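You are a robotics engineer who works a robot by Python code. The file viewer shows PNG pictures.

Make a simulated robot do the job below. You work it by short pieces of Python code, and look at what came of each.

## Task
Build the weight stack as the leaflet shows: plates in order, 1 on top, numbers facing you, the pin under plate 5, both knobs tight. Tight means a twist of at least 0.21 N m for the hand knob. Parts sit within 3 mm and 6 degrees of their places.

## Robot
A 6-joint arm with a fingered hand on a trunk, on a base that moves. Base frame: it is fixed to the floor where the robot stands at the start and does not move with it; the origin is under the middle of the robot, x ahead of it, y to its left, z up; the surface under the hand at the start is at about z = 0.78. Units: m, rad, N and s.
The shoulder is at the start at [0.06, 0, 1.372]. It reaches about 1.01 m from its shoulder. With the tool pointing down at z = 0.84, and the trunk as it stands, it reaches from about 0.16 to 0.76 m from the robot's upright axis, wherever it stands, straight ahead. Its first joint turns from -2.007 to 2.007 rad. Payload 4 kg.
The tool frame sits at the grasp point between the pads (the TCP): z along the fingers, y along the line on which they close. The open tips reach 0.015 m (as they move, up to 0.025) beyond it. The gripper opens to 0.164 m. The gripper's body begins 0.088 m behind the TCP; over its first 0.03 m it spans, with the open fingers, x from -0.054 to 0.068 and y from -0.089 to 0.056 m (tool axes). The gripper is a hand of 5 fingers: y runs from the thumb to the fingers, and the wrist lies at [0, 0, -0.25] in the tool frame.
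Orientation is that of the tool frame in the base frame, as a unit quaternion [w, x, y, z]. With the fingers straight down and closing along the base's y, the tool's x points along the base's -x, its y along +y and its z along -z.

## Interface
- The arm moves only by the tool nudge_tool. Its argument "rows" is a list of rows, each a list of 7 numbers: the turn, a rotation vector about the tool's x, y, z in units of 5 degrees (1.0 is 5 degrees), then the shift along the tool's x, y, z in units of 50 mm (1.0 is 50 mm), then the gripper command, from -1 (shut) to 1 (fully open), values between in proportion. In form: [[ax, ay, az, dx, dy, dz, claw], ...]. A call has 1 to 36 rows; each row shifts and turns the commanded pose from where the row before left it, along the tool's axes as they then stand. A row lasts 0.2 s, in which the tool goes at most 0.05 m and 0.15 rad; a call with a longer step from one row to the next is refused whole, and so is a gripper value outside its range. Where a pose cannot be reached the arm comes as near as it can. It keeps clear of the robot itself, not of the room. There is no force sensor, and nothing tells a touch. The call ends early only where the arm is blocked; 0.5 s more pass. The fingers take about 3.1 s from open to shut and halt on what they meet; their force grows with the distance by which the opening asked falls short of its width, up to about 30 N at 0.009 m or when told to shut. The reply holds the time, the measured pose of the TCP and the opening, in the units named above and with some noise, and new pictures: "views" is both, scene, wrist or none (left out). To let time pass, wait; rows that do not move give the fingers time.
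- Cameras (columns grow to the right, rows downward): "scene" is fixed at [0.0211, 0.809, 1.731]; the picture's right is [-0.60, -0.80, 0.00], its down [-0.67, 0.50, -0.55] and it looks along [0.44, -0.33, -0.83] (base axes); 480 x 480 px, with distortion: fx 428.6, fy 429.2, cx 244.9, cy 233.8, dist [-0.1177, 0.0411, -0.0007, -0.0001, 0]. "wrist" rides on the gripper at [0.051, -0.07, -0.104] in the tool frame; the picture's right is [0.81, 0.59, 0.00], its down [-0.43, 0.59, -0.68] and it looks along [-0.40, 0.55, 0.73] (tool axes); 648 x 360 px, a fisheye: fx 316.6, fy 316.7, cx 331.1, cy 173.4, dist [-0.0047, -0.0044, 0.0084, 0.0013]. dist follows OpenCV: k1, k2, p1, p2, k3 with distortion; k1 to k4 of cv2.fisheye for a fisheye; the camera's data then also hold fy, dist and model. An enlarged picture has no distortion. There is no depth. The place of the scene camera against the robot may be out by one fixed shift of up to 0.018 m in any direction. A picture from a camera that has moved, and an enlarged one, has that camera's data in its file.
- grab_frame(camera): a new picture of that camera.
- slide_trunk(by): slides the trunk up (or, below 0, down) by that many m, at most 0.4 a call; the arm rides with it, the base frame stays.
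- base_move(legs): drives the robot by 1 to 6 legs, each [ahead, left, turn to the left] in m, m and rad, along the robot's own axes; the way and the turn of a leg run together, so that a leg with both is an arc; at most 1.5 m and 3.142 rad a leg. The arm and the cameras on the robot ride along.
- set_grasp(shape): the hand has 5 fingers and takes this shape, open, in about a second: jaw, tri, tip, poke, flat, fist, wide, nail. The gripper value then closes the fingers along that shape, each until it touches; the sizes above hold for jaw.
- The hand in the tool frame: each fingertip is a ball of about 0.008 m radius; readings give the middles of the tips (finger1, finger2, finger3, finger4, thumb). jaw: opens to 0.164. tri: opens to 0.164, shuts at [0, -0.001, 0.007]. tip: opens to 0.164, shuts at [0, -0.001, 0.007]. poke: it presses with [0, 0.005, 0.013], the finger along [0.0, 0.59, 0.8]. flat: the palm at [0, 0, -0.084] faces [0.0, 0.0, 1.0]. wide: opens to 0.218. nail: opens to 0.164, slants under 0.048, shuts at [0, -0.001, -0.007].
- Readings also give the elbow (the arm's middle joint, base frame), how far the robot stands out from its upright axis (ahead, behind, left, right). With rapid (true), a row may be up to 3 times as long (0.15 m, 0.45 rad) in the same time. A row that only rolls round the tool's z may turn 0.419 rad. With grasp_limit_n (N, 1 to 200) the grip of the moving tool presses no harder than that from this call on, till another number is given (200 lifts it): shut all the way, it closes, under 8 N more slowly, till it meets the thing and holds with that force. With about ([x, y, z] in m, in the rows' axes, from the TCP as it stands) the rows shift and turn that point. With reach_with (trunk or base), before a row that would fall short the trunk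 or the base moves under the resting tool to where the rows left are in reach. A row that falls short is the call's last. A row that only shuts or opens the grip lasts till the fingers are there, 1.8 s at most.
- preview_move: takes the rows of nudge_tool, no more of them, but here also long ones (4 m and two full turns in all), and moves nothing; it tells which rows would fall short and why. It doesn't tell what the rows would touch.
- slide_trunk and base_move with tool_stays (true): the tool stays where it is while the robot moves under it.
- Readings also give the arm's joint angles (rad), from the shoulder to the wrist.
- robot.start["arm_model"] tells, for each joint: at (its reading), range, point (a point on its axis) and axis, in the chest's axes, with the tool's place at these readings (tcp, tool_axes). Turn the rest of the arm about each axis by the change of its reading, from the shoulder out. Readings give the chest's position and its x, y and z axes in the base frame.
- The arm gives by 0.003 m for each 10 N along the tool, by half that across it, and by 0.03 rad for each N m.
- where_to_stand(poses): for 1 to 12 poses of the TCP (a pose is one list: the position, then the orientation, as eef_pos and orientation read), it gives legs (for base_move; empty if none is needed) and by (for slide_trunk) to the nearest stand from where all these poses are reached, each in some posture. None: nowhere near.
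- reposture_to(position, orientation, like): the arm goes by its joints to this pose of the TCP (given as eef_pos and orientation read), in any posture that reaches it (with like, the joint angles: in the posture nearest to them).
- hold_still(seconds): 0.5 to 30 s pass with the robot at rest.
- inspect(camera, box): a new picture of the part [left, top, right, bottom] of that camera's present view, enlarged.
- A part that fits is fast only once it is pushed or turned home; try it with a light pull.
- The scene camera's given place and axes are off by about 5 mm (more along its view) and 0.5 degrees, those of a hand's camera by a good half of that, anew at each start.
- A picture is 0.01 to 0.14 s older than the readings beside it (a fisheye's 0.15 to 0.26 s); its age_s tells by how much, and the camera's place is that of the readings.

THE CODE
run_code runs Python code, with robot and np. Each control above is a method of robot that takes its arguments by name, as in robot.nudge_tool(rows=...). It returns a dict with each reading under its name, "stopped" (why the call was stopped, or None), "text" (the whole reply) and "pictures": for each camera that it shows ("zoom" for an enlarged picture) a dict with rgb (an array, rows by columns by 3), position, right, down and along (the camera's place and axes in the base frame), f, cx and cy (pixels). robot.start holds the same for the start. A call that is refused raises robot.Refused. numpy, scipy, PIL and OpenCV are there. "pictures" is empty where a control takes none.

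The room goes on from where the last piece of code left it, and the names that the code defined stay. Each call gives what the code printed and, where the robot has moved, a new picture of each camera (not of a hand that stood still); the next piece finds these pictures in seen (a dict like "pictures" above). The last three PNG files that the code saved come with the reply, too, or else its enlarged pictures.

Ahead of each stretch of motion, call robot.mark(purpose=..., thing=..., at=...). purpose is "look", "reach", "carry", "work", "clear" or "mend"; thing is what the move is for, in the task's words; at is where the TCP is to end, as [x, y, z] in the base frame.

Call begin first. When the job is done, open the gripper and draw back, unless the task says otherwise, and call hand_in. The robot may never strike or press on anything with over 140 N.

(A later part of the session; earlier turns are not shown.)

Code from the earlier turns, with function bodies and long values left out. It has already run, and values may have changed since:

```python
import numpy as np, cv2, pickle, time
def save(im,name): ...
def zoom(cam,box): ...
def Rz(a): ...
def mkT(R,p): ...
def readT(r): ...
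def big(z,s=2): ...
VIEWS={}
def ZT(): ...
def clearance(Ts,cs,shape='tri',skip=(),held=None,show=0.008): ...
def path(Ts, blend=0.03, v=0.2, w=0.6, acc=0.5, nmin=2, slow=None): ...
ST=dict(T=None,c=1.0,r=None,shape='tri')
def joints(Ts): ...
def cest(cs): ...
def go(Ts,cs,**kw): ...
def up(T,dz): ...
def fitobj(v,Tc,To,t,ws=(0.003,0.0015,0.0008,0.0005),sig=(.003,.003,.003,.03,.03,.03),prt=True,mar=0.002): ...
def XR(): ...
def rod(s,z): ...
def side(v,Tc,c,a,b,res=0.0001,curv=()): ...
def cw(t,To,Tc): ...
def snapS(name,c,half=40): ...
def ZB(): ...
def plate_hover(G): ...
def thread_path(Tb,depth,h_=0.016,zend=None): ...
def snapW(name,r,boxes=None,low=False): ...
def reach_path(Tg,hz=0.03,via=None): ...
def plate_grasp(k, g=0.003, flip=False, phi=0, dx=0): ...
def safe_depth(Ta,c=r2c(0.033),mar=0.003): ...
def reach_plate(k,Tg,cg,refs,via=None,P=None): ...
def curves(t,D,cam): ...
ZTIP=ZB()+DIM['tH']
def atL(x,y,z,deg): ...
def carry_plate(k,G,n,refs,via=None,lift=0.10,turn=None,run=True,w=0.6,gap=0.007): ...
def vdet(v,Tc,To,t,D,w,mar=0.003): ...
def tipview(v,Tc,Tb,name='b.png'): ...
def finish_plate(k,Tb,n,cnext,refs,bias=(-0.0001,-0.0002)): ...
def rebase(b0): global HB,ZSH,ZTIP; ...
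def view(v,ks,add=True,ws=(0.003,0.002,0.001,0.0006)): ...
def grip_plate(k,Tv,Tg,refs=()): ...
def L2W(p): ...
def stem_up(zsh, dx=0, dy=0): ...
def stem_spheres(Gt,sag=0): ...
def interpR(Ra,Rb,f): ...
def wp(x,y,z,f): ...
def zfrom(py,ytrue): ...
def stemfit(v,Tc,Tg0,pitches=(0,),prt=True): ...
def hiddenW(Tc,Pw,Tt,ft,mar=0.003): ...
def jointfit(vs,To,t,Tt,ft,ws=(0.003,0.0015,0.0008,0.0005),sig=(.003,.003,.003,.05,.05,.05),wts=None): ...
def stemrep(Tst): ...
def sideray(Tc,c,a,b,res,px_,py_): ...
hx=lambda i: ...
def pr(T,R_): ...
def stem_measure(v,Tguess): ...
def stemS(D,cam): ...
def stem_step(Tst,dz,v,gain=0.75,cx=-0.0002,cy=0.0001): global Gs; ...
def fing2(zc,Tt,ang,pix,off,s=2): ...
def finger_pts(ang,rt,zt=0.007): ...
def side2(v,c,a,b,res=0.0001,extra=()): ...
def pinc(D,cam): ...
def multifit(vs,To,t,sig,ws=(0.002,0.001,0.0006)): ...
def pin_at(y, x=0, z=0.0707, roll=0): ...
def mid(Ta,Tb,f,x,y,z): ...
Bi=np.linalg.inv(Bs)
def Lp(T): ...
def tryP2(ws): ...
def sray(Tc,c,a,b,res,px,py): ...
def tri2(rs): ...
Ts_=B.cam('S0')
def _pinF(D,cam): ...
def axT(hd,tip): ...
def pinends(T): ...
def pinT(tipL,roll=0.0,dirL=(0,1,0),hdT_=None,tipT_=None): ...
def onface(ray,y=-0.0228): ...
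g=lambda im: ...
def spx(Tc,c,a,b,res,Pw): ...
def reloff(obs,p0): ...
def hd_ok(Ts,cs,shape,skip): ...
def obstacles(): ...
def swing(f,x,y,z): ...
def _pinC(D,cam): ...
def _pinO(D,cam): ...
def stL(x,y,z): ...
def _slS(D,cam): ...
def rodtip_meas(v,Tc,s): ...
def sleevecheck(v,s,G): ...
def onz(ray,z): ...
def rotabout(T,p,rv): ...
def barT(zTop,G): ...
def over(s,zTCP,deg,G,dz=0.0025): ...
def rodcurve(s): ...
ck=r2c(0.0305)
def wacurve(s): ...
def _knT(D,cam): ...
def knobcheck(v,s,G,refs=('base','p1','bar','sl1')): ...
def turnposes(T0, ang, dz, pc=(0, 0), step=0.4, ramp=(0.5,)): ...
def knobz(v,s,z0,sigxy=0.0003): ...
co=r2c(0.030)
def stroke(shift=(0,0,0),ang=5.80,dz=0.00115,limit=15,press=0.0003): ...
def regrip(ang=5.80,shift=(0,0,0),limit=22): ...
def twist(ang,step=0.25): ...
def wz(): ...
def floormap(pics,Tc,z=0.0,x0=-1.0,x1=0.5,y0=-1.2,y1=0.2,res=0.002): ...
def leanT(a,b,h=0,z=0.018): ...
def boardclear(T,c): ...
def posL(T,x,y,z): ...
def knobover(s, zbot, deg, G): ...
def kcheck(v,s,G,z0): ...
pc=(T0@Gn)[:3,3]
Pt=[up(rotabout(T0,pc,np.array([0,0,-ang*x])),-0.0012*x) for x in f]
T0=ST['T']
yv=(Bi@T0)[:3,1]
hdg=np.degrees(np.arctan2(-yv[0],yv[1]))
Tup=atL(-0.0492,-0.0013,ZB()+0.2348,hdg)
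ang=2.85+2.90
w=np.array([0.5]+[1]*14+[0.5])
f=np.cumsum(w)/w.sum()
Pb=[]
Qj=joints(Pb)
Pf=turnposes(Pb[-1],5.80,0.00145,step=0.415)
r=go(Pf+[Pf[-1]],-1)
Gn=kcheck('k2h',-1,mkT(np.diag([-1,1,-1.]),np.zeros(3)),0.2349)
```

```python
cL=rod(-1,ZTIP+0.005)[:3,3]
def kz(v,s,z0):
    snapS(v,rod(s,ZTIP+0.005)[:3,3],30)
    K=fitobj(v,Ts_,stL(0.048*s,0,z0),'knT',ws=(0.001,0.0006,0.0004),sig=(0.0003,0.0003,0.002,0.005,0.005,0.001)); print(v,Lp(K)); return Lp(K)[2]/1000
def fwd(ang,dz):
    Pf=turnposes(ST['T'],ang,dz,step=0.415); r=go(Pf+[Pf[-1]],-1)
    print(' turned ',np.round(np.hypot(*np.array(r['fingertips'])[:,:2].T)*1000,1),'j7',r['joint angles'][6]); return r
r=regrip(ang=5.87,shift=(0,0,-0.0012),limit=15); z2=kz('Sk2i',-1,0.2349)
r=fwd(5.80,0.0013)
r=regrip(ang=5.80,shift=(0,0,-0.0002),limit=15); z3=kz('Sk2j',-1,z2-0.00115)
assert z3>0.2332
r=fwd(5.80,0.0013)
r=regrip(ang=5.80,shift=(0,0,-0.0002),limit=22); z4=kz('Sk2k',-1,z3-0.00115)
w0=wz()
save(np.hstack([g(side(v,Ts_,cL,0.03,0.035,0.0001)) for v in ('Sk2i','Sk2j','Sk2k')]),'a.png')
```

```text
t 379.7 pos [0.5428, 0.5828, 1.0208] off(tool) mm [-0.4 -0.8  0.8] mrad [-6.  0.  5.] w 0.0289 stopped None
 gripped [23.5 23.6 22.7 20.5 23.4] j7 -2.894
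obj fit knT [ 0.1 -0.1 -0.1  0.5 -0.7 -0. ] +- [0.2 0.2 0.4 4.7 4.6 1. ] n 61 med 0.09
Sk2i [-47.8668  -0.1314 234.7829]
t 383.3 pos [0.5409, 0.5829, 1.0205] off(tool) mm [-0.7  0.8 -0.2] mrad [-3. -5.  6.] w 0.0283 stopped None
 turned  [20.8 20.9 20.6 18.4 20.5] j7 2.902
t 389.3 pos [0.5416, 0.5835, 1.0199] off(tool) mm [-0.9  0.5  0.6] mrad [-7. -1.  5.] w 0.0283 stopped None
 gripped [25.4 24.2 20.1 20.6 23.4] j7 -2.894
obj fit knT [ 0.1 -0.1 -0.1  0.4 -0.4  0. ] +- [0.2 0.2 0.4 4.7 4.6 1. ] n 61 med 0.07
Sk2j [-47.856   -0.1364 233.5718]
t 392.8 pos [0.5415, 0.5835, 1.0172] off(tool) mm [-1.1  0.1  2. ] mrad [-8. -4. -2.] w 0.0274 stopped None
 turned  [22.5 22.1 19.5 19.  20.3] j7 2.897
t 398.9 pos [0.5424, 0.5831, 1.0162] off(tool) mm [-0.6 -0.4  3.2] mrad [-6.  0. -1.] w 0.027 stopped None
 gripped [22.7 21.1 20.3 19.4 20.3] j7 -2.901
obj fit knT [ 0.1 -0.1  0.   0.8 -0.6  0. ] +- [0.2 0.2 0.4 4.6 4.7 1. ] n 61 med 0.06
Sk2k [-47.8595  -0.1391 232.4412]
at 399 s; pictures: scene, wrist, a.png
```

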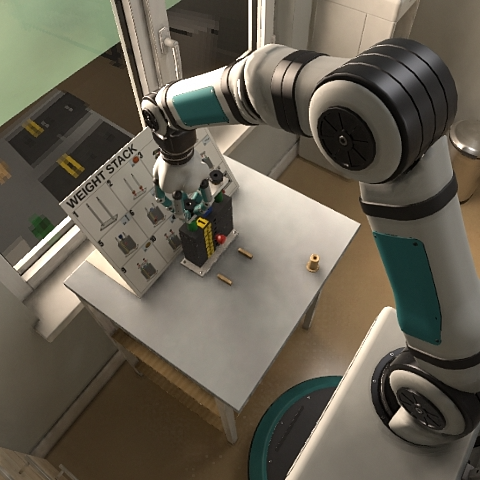

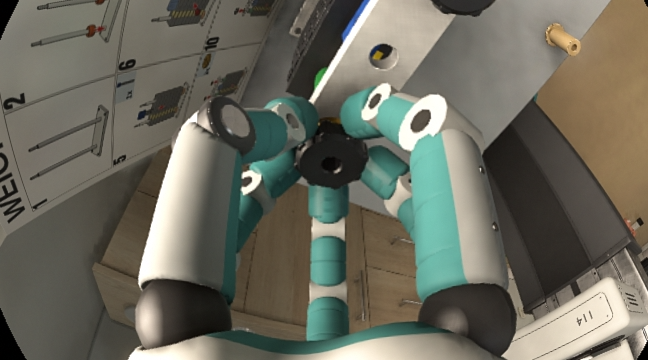

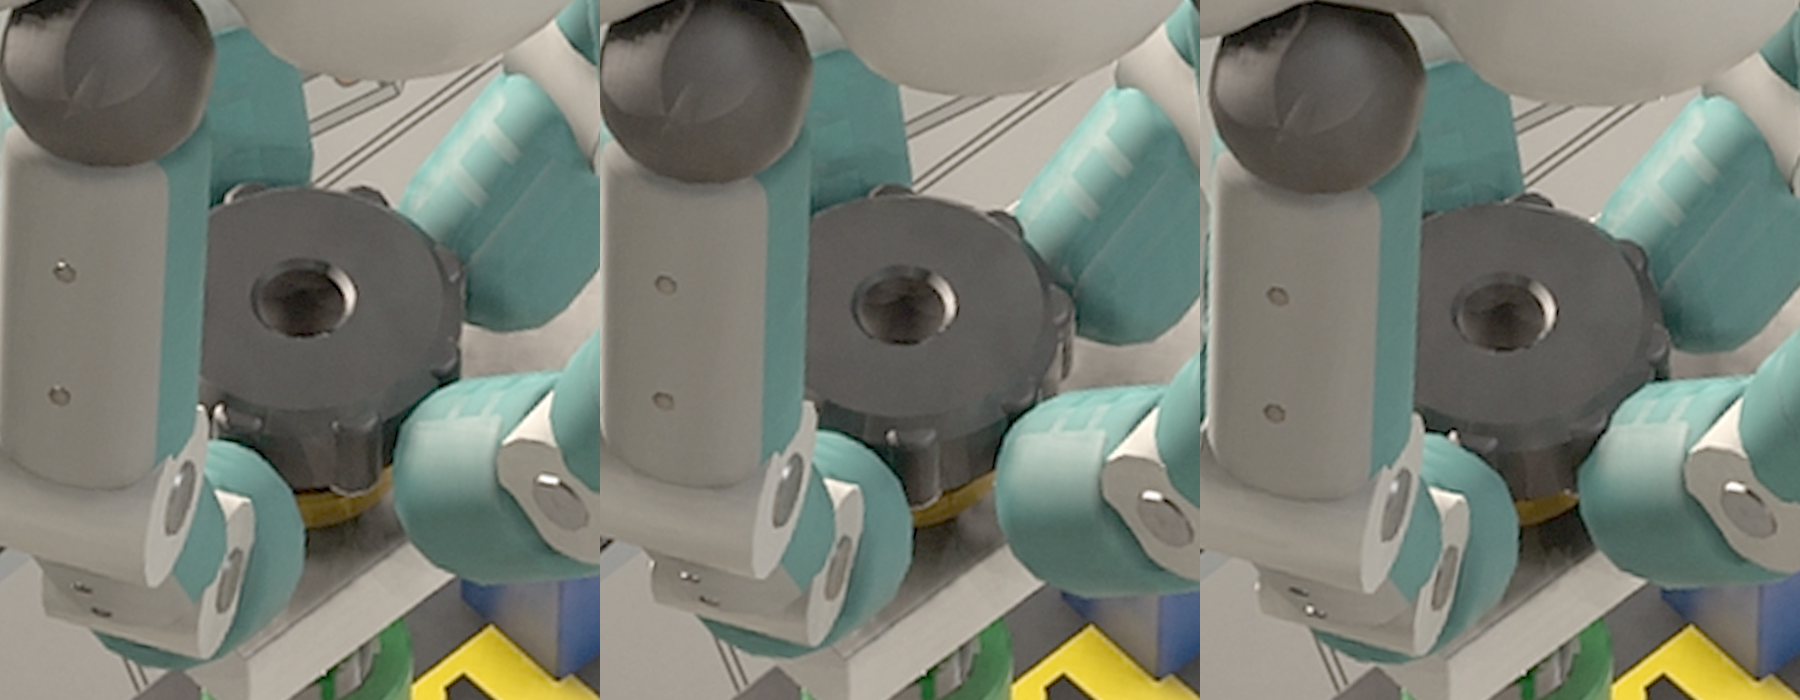

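```python
r=twist(np.radians(160),step=0.3); w1=wz(); kz('Sk2l',-1,0.2319)
save(g(np.hstack([w0,w1])),'a.png')
cT2=stL(-0.04786,-0.00013,0.2318); c2=cT2[:3,3]
save(np.hstack([g(side(v,Ts_,c2,0.021,0.018,0.00005,curv=[cw('knT',cT2,Ts_)])) for v in ('Sk2k','Sk2l')]),'b.png')
```

```text
t 401.9 pos [0.5427, 0.5812, 1.0164] off(tool) mm [-1.5  0.4  2.7] mrad [4. 2. 5.] w 0.0277 stopped None
 turned  [[19.6, -8.4, 6.5], [12.2, 15.9, 5.3], [-12.1, 15.1, 6.0], [-18.3, -5.5, 6.3], [-0.1, -19.9, 4.6]] j7 -0.105
obj fit knT [ 0.2 -0.1 -0.1 -0.2 -0.4 -0. ] +- [0.2 0.2 0.4 4.9 4.8 1. ] n 39 med 0.09
Sk2l [-47.8341  -0.1497 231.8384]
at 402 s; pictures: scene, wrist, a.png, b.png
```

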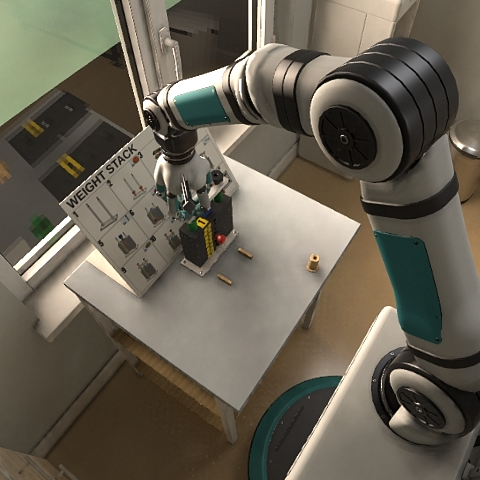

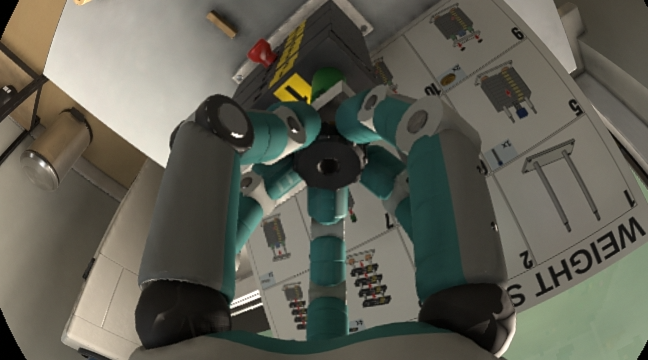

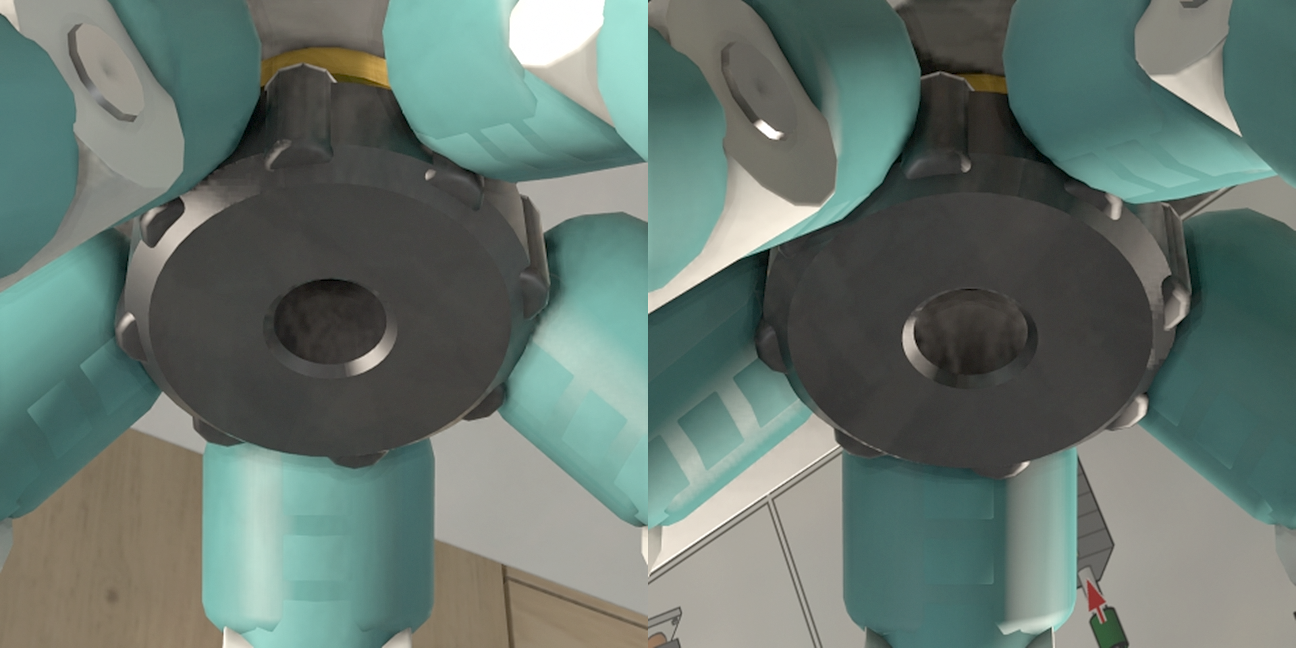

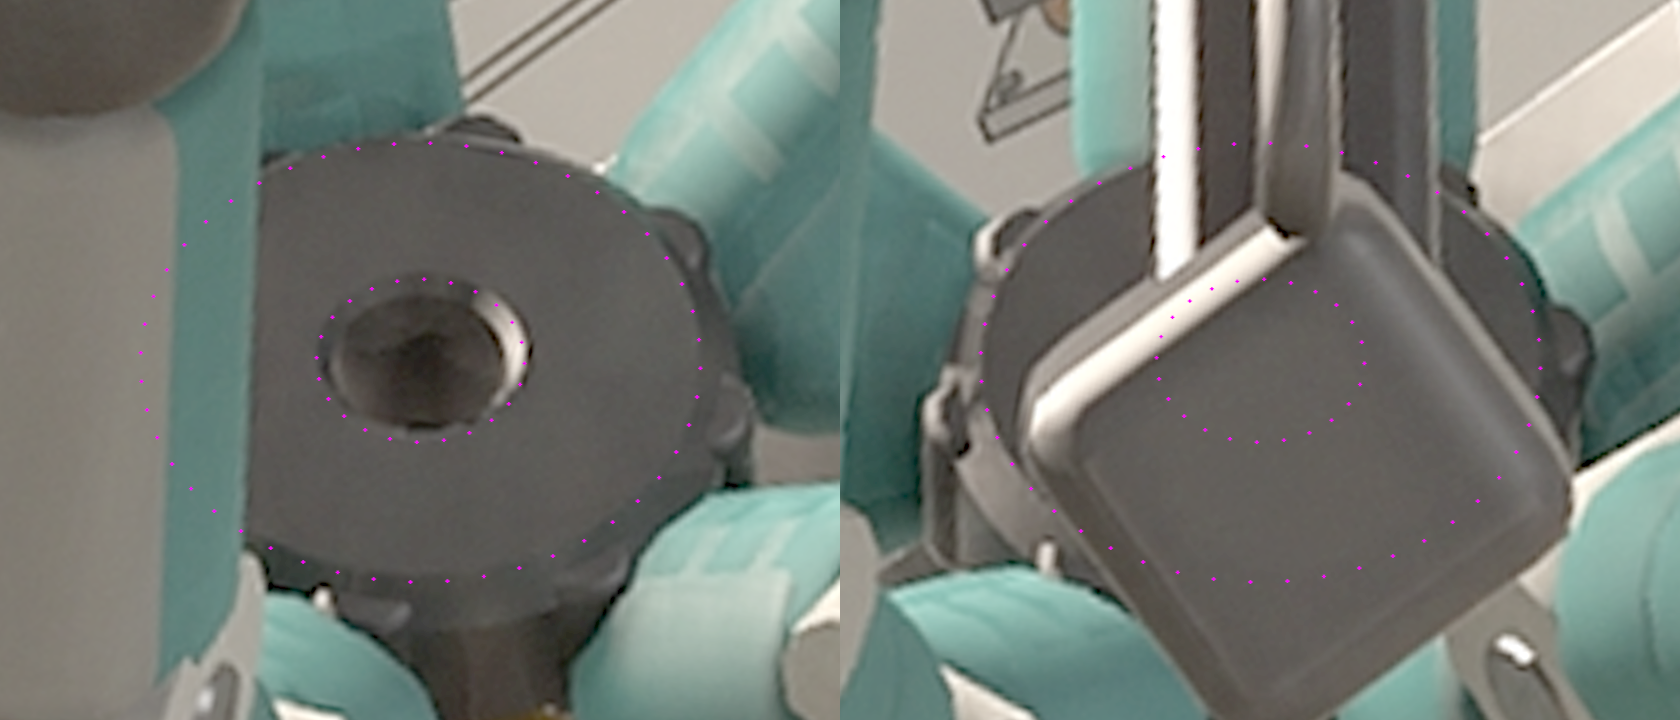

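```python
r=twist(np.radians(35),step=0.16); w2=wz(); kz('Sk2m',-1,0.2317)
save(g(np.hstack([w1,w2])),'a.png')
save(np.hstack([g(side(v,Ts_,c2,0.021,0.018,0.00005,curv=[cw('knT',cT2,Ts_)])) for v in ('Sk2l','Sk2m')]),'b.png')
```

```text
t 403.6 pos [0.5419, 0.5792, 1.0169] off(tool) mm [-3.1  1.2  2.1] mrad [ 2.  1. -2.] w 0.0277 stopped None
 turned  [[22.3, -7.0, 6.6], [12.7, 14.7, 5.4], [-9.6, 16.2, 5.7], [-17.9, -5.0, 6.2], [-0.1, -19.9, 4.6]] j7 0.496
obj fit knT [ 0.2 -0.2  0.1  0.2 -0.1 -0. ] +- [0.2 0.2 0.4 4.9 4.8 1. ] n 31 med 0.13
Sk2m [-47.831   -0.1627 231.8224]
at 404 s; pictures: scene, wrist, a.png, b.png
```

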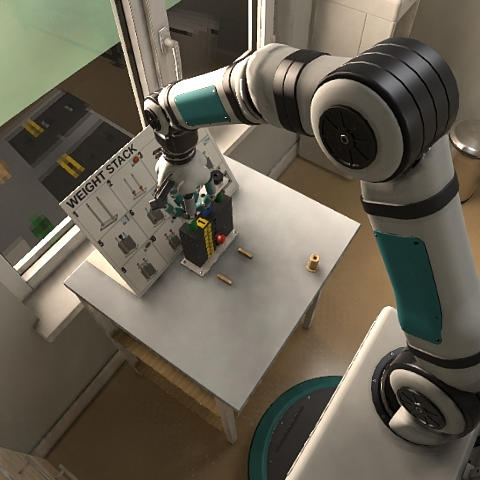

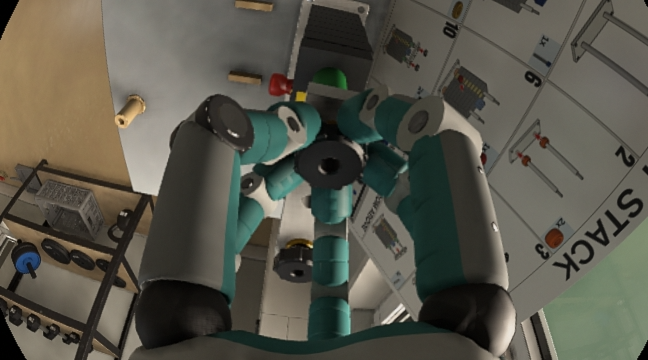

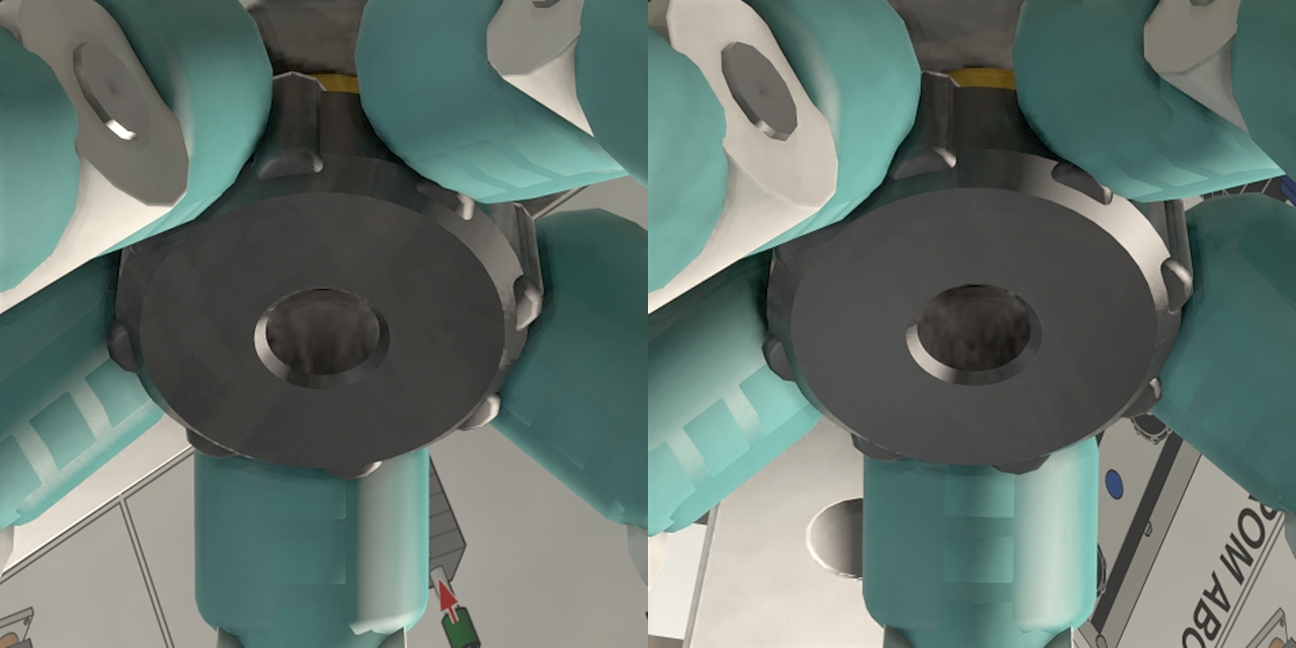

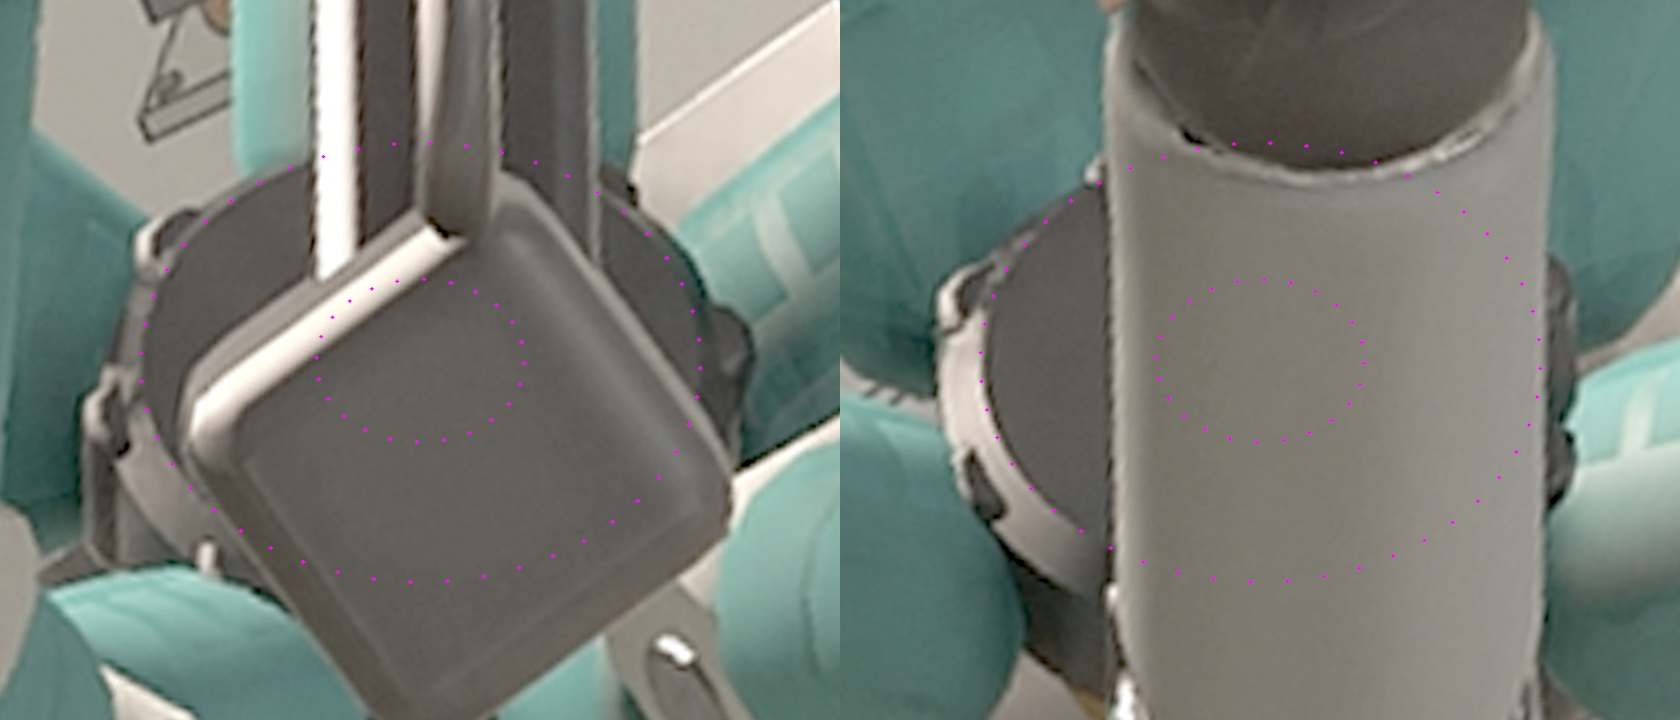

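```python
r=twist(np.radians(25),step=0.13); w3=wz(); kz('Sk2n',-1,0.2317)
save(g(np.hstack([w2,w3])),'a.png')
save(np.hstack([g(side(v,Ts_,c2,0.021,0.018,0.00005,curv=[cw('knT',cT2,Ts_)])) for v in ('Sk2m','Sk2n')]),'b.png')
```

```text
t 405.3 pos [0.5426, 0.5812, 1.0169] off(tool) mm [-0.4  1.4  2.1] mrad [  1.   3. -10.] w 0.0277 stopped None
 turned  [[22.3, -7.0, 6.6], [13.4, 14.9, 7.1], [-9.6, 16.2, 5.7], [-17.9, -5.0, 6.2], [-0.1, -19.9, 4.6]] j7 0.927
obj fit knT [ 0.1 -0.1  0.1 -0.2  0.1 -0. ] +- [0.2 0.2 0.4 4.7 4.7 1. ] n 58 med 0.08
Sk2n [-47.8599  -0.1242 231.8011]
at 405 s; pictures: scene, wrist, a.png, b.png
```

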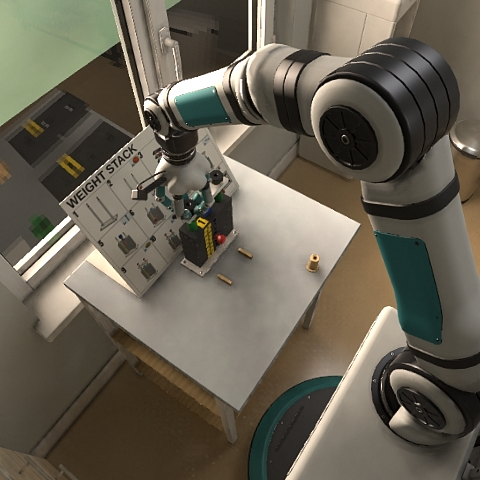

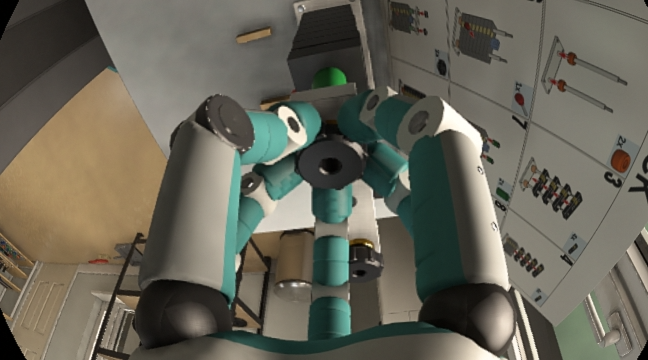

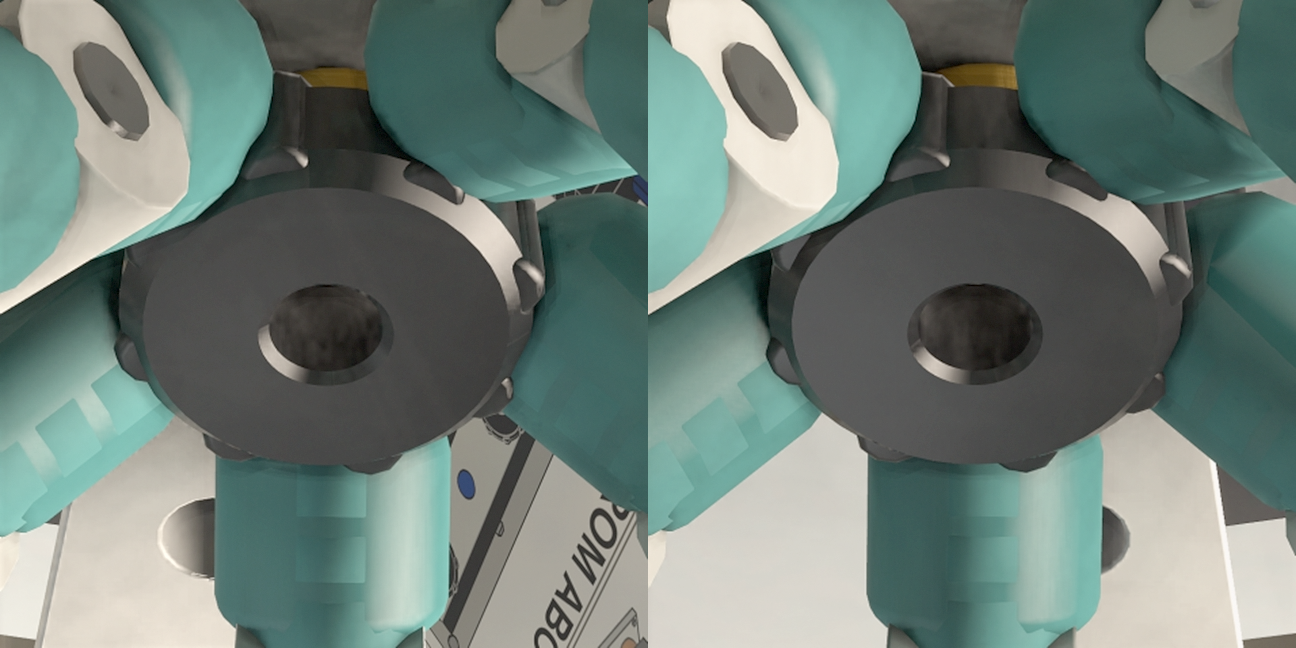

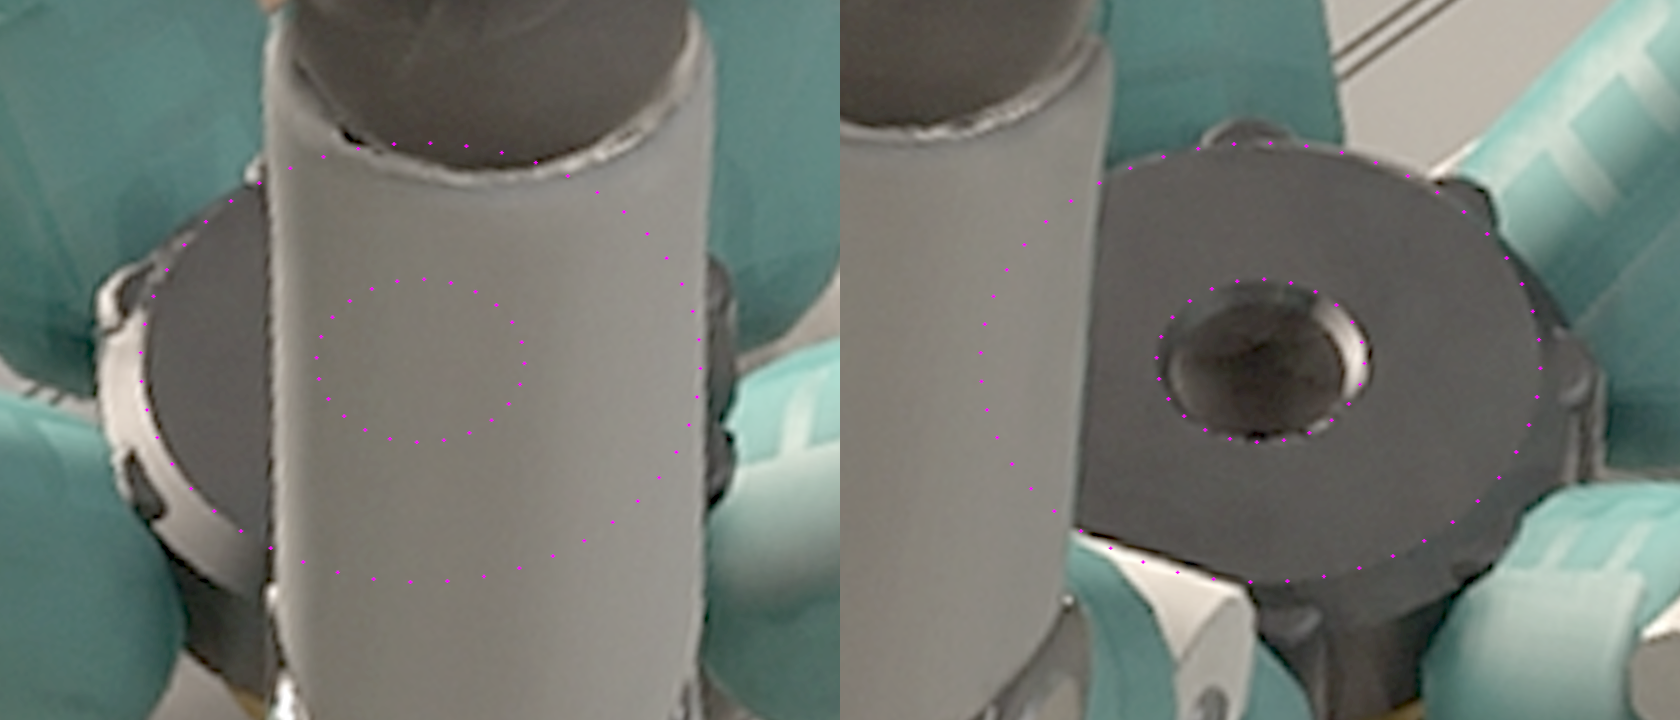

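```python
r=twist(np.radians(22),step=0.12); w4=wz(); kz('Sk2o',-1,0.2317)
save(g(np.hstack([w3,w4])),'a.png')
save(np.hstack([g(side(v,Ts_,c2,0.021,0.018,0.00005,curv=[cw('knT',cT2,Ts_)])) for v in ('Sk2n','Sk2o')]),'b.png')
```

```text
t 407.2 pos [0.5416, 0.5808, 1.0165] off(tool) mm [-0.9  1.5  2.4] mrad [  1.  -6. -19.] w 0.0274 stopped None
 turned  [[22.3, -7.0, 6.6], [13.4, 14.9, 7.1], [-9.3, 16.2, 5.7], [-17.9, -5.0, 6.2], [-0.1, -19.9, 4.6]] j7 1.309
obj fit knT [ 0.1 -0.1 -0.  -0.2  0.3  0. ] +- [0.2 0.2 0.4 4.6 4.6 1. ] n 67 med 0.05
Sk2o [-47.8582  -0.124  231.6508]
at 407 s; pictures: scene, wrist, a.png, b.png
```

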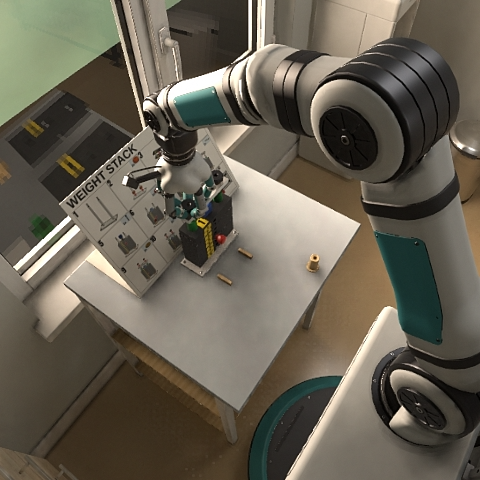

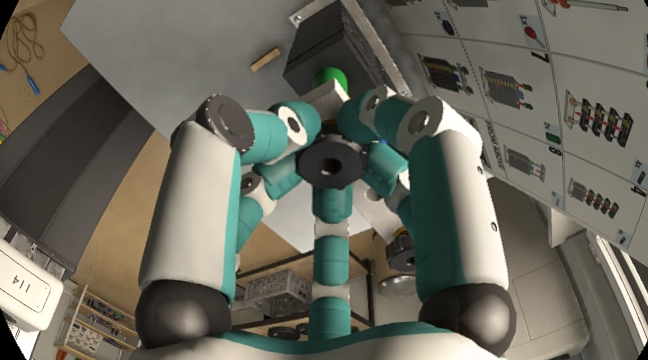

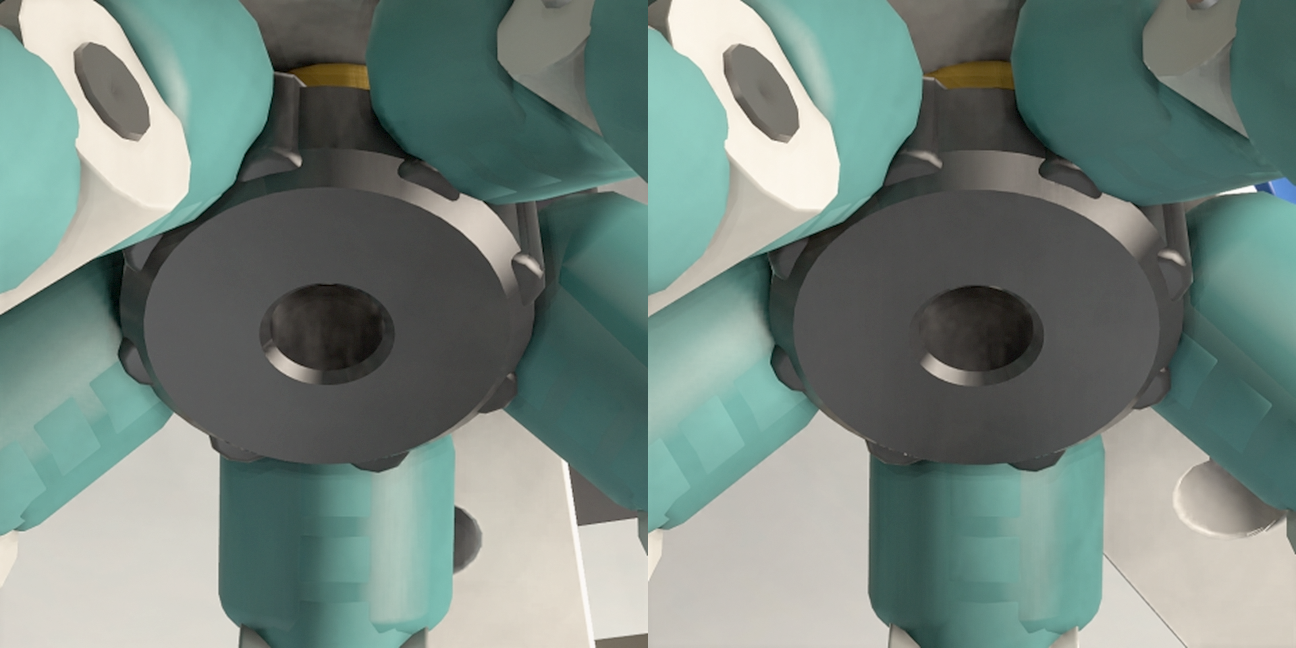

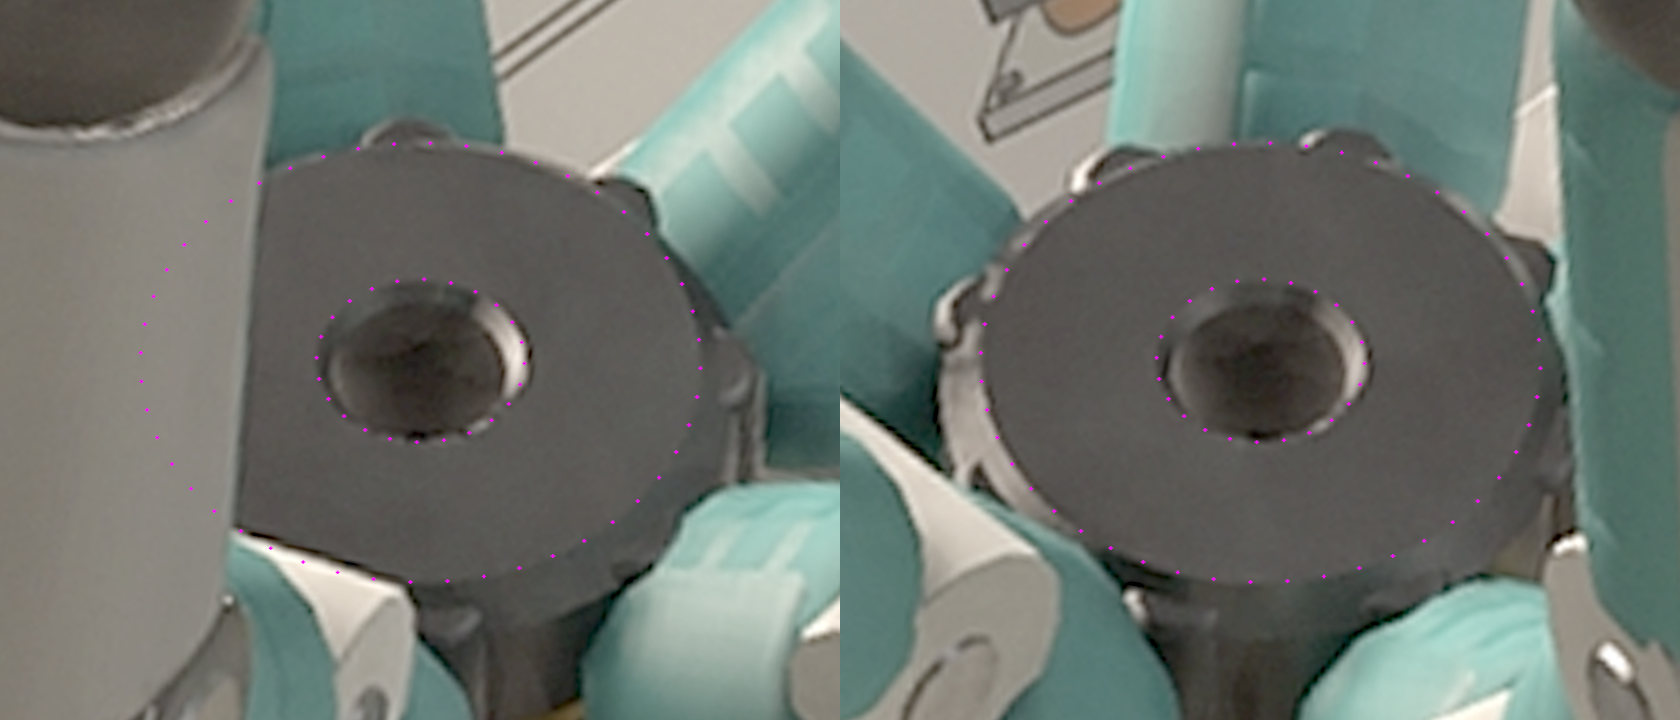

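```python
T0=ST['T']
robot.mark(purpose='clear',thing='hand knob',at=[float(x) for x in up(T0,0.045)[:3,3]])
r=go([T0],ck); w5=wz(); kz('Sk2p',-1,0.2318)
save(g(np.hstack([w4,w5])),'a.png')
save(np.hstack([g(side(v,Ts_,c2,0.021,0.018,0.00005,curv=[cw('knT',cT2,Ts_)])) for v in ('Sk2o','Sk2p')]),'b.png')
```

```text
t 408.7 pos [0.5417, 0.5844, 1.0179] off(tool) mm [ 0.4 -1.8  1. ] mrad [ 5. -3.  2.] w 0.0453 stopped None
obj fit knT [ 0.2 -0.1  0.1 -0.2  0.3 -0. ] +- [0.2 0.2 0.4 4.6 4.6 1. ] n 68 med 0.05
Sk2p [-47.8388  -0.1223 231.9283]
at 409 s; pictures: scene, wrist, a.png, b.png
```

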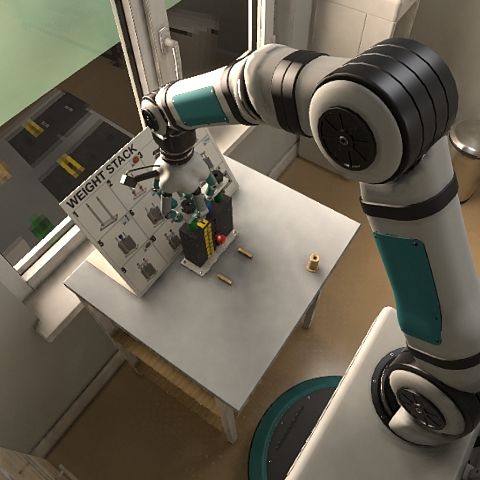

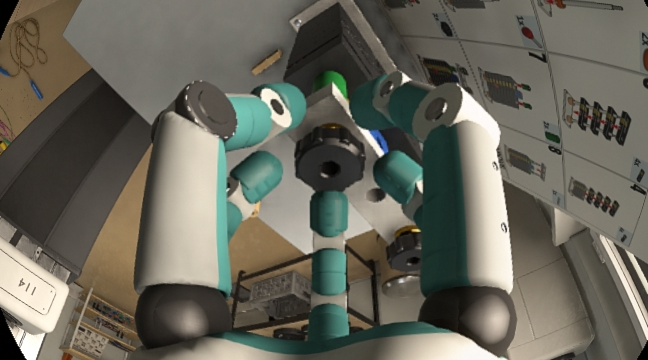

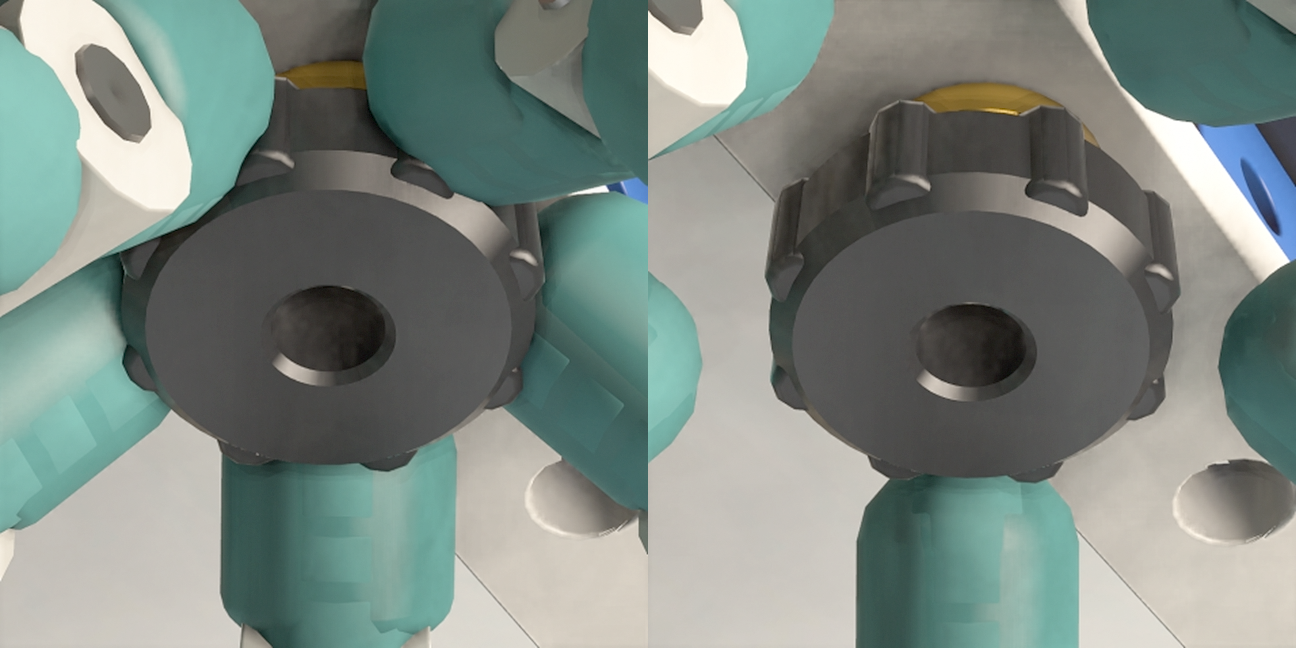

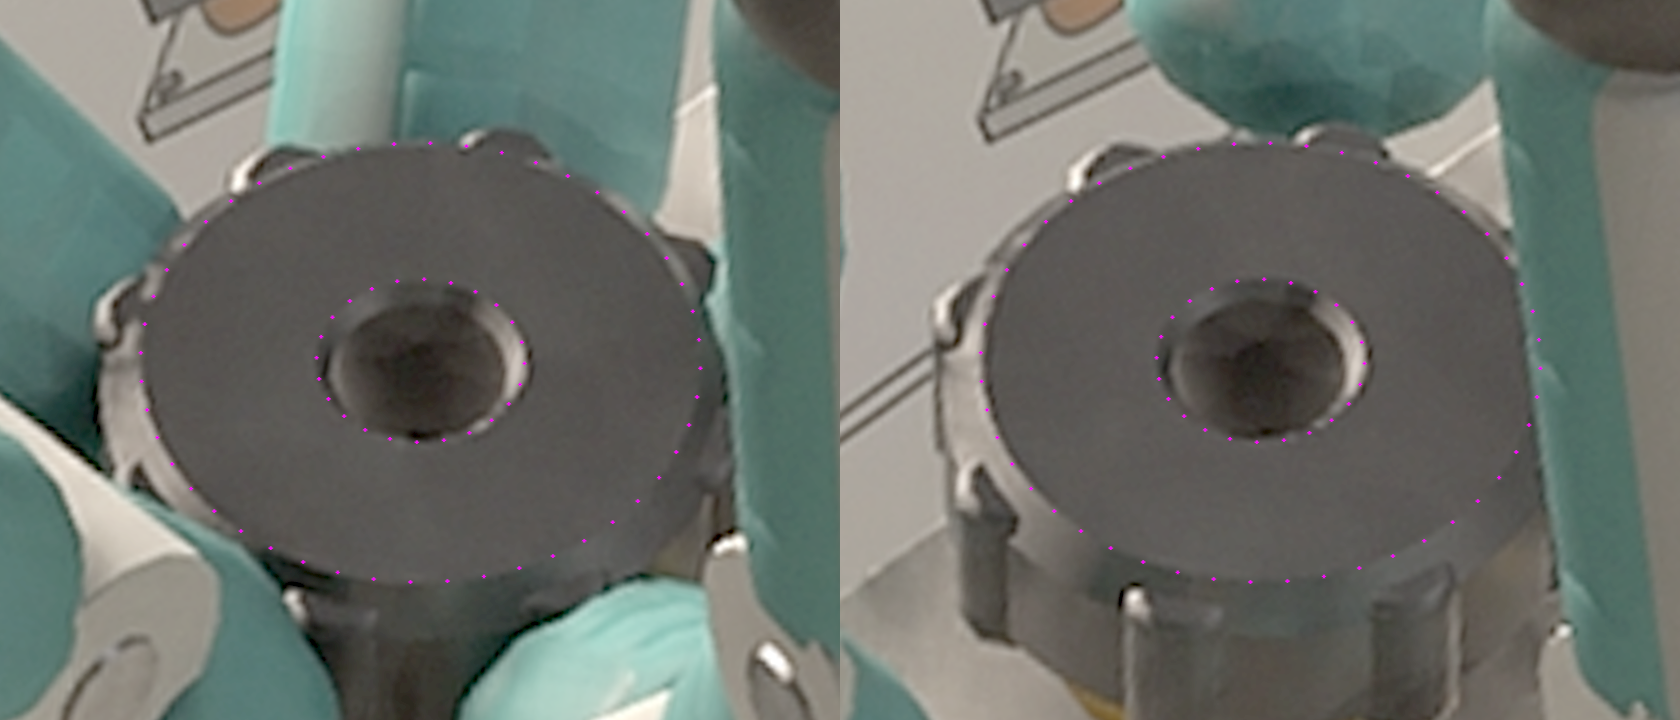

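```python
T0=ST['T']
Te=atL(0.0,-0.20,ZB()+0.30,-20)
robot.mark(purpose='clear',thing='hand knob',at=[float(x) for x in Te[:3,3]])
Pe=path([T0,up(T0,0.055),Te],blend=0.025,v=0.18,w=0.7)
cs=[ck]*2+[1.0]*(len(Pe)-2)
joints(Pe); print([Lp(T).round(0) for T in Pe])
clearance(Pe,cest(cs),shape='jaw',skip=(),show=0.02)
r=go(Pe+[Te,Te],cs+[1.0,1.0])
print(r['gripper_width'])
snapW('fin',r)
c=stL(0,0,0.125)[:3,3]; snapS('Sfin',c,55)
save(g(side('Sfin',Ts_,c,0.11,0.13,0.00022)),'a.png')
Tcf=readT(r)@XR()
save(g(side('fin',Tcf,c,0.13,0.13,0.00025)),'b.png')
```

```text
q min [ 0.21 -0.05  1.69 -0.    0.96 -0.1 ] max [ 0.45  0.47  2.23 -0.    1.04  1.33] end [ 0.45 -0.05  2.23 -0.    0.96 -0.1 ] err 0.0000 step 0.17
[array([-49.,  -1., 243.]), array([-49.,  -1., 273.]), array([-46., -15., 288.]), array([-40., -37., 289.]), array([-35., -60., 291.]), array([-29., -83., 292.]), array([ -23., -105.,  294.]), array([ -18., -128.,  295.]), array([ -12., -151.,  297.]), array([  -7., -173.,  298.]), array([  -2., -193.,  300.]), array([   0., -200.,  300.])]
clear: kn2/f2 4.7@0, kn2/f1 5.6@0, kn2/f3 6.1@0, kn2/th 7.4@0, kn2/f4 7.7@0, bar/f2 19.9@0, bar/f3 20.0@0 (12 rows)
t 411.7 pos [0.3693, 0.4725, 1.088] off(tool) mm [ 1.  -0.7 -0.9] mrad [ 6.  3. -3.] w 0.1635 stopped None
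0.1635

Python died in this piece (out of memory, or a crash in a library). The names are as they were before it; the robot is as its last call left it.
at 412 s; pictures: scene, wrist, a.png
```

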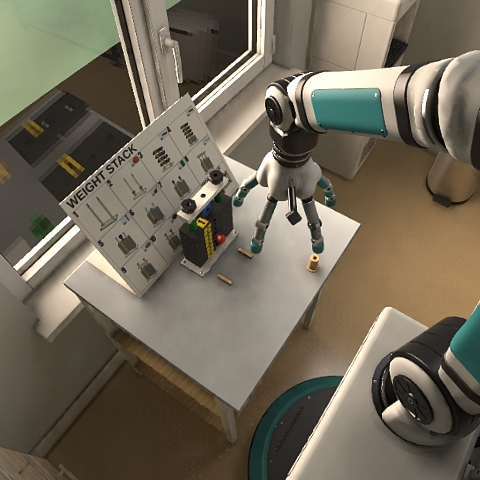

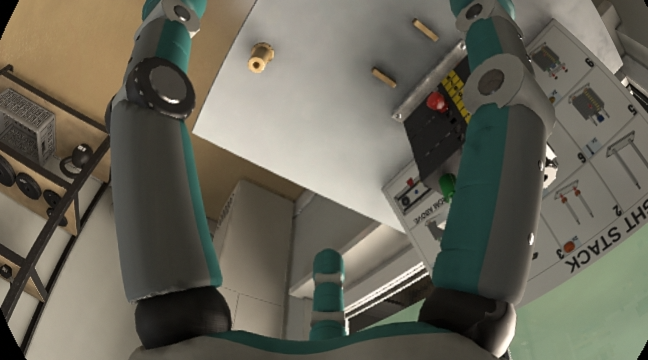

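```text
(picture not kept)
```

```python
import gc
keep={'Sk2p','Sk1o','Spin7','S0'}
for k in list(VIEWS.keys()):
    if k not in keep: del VIEWS[k]
gc.collect()
z=zoom('scene',(160,160,270,285)); save(big(z,2),'a.png')
z=zoom('wrist',(380,30,520,210)); save(big({'rgb':np.ascontiguousarray(np.rot90(z['rgb'],2))},2),'b.png')
```

```text
at 412 s; pictures: a.png, b.png
```

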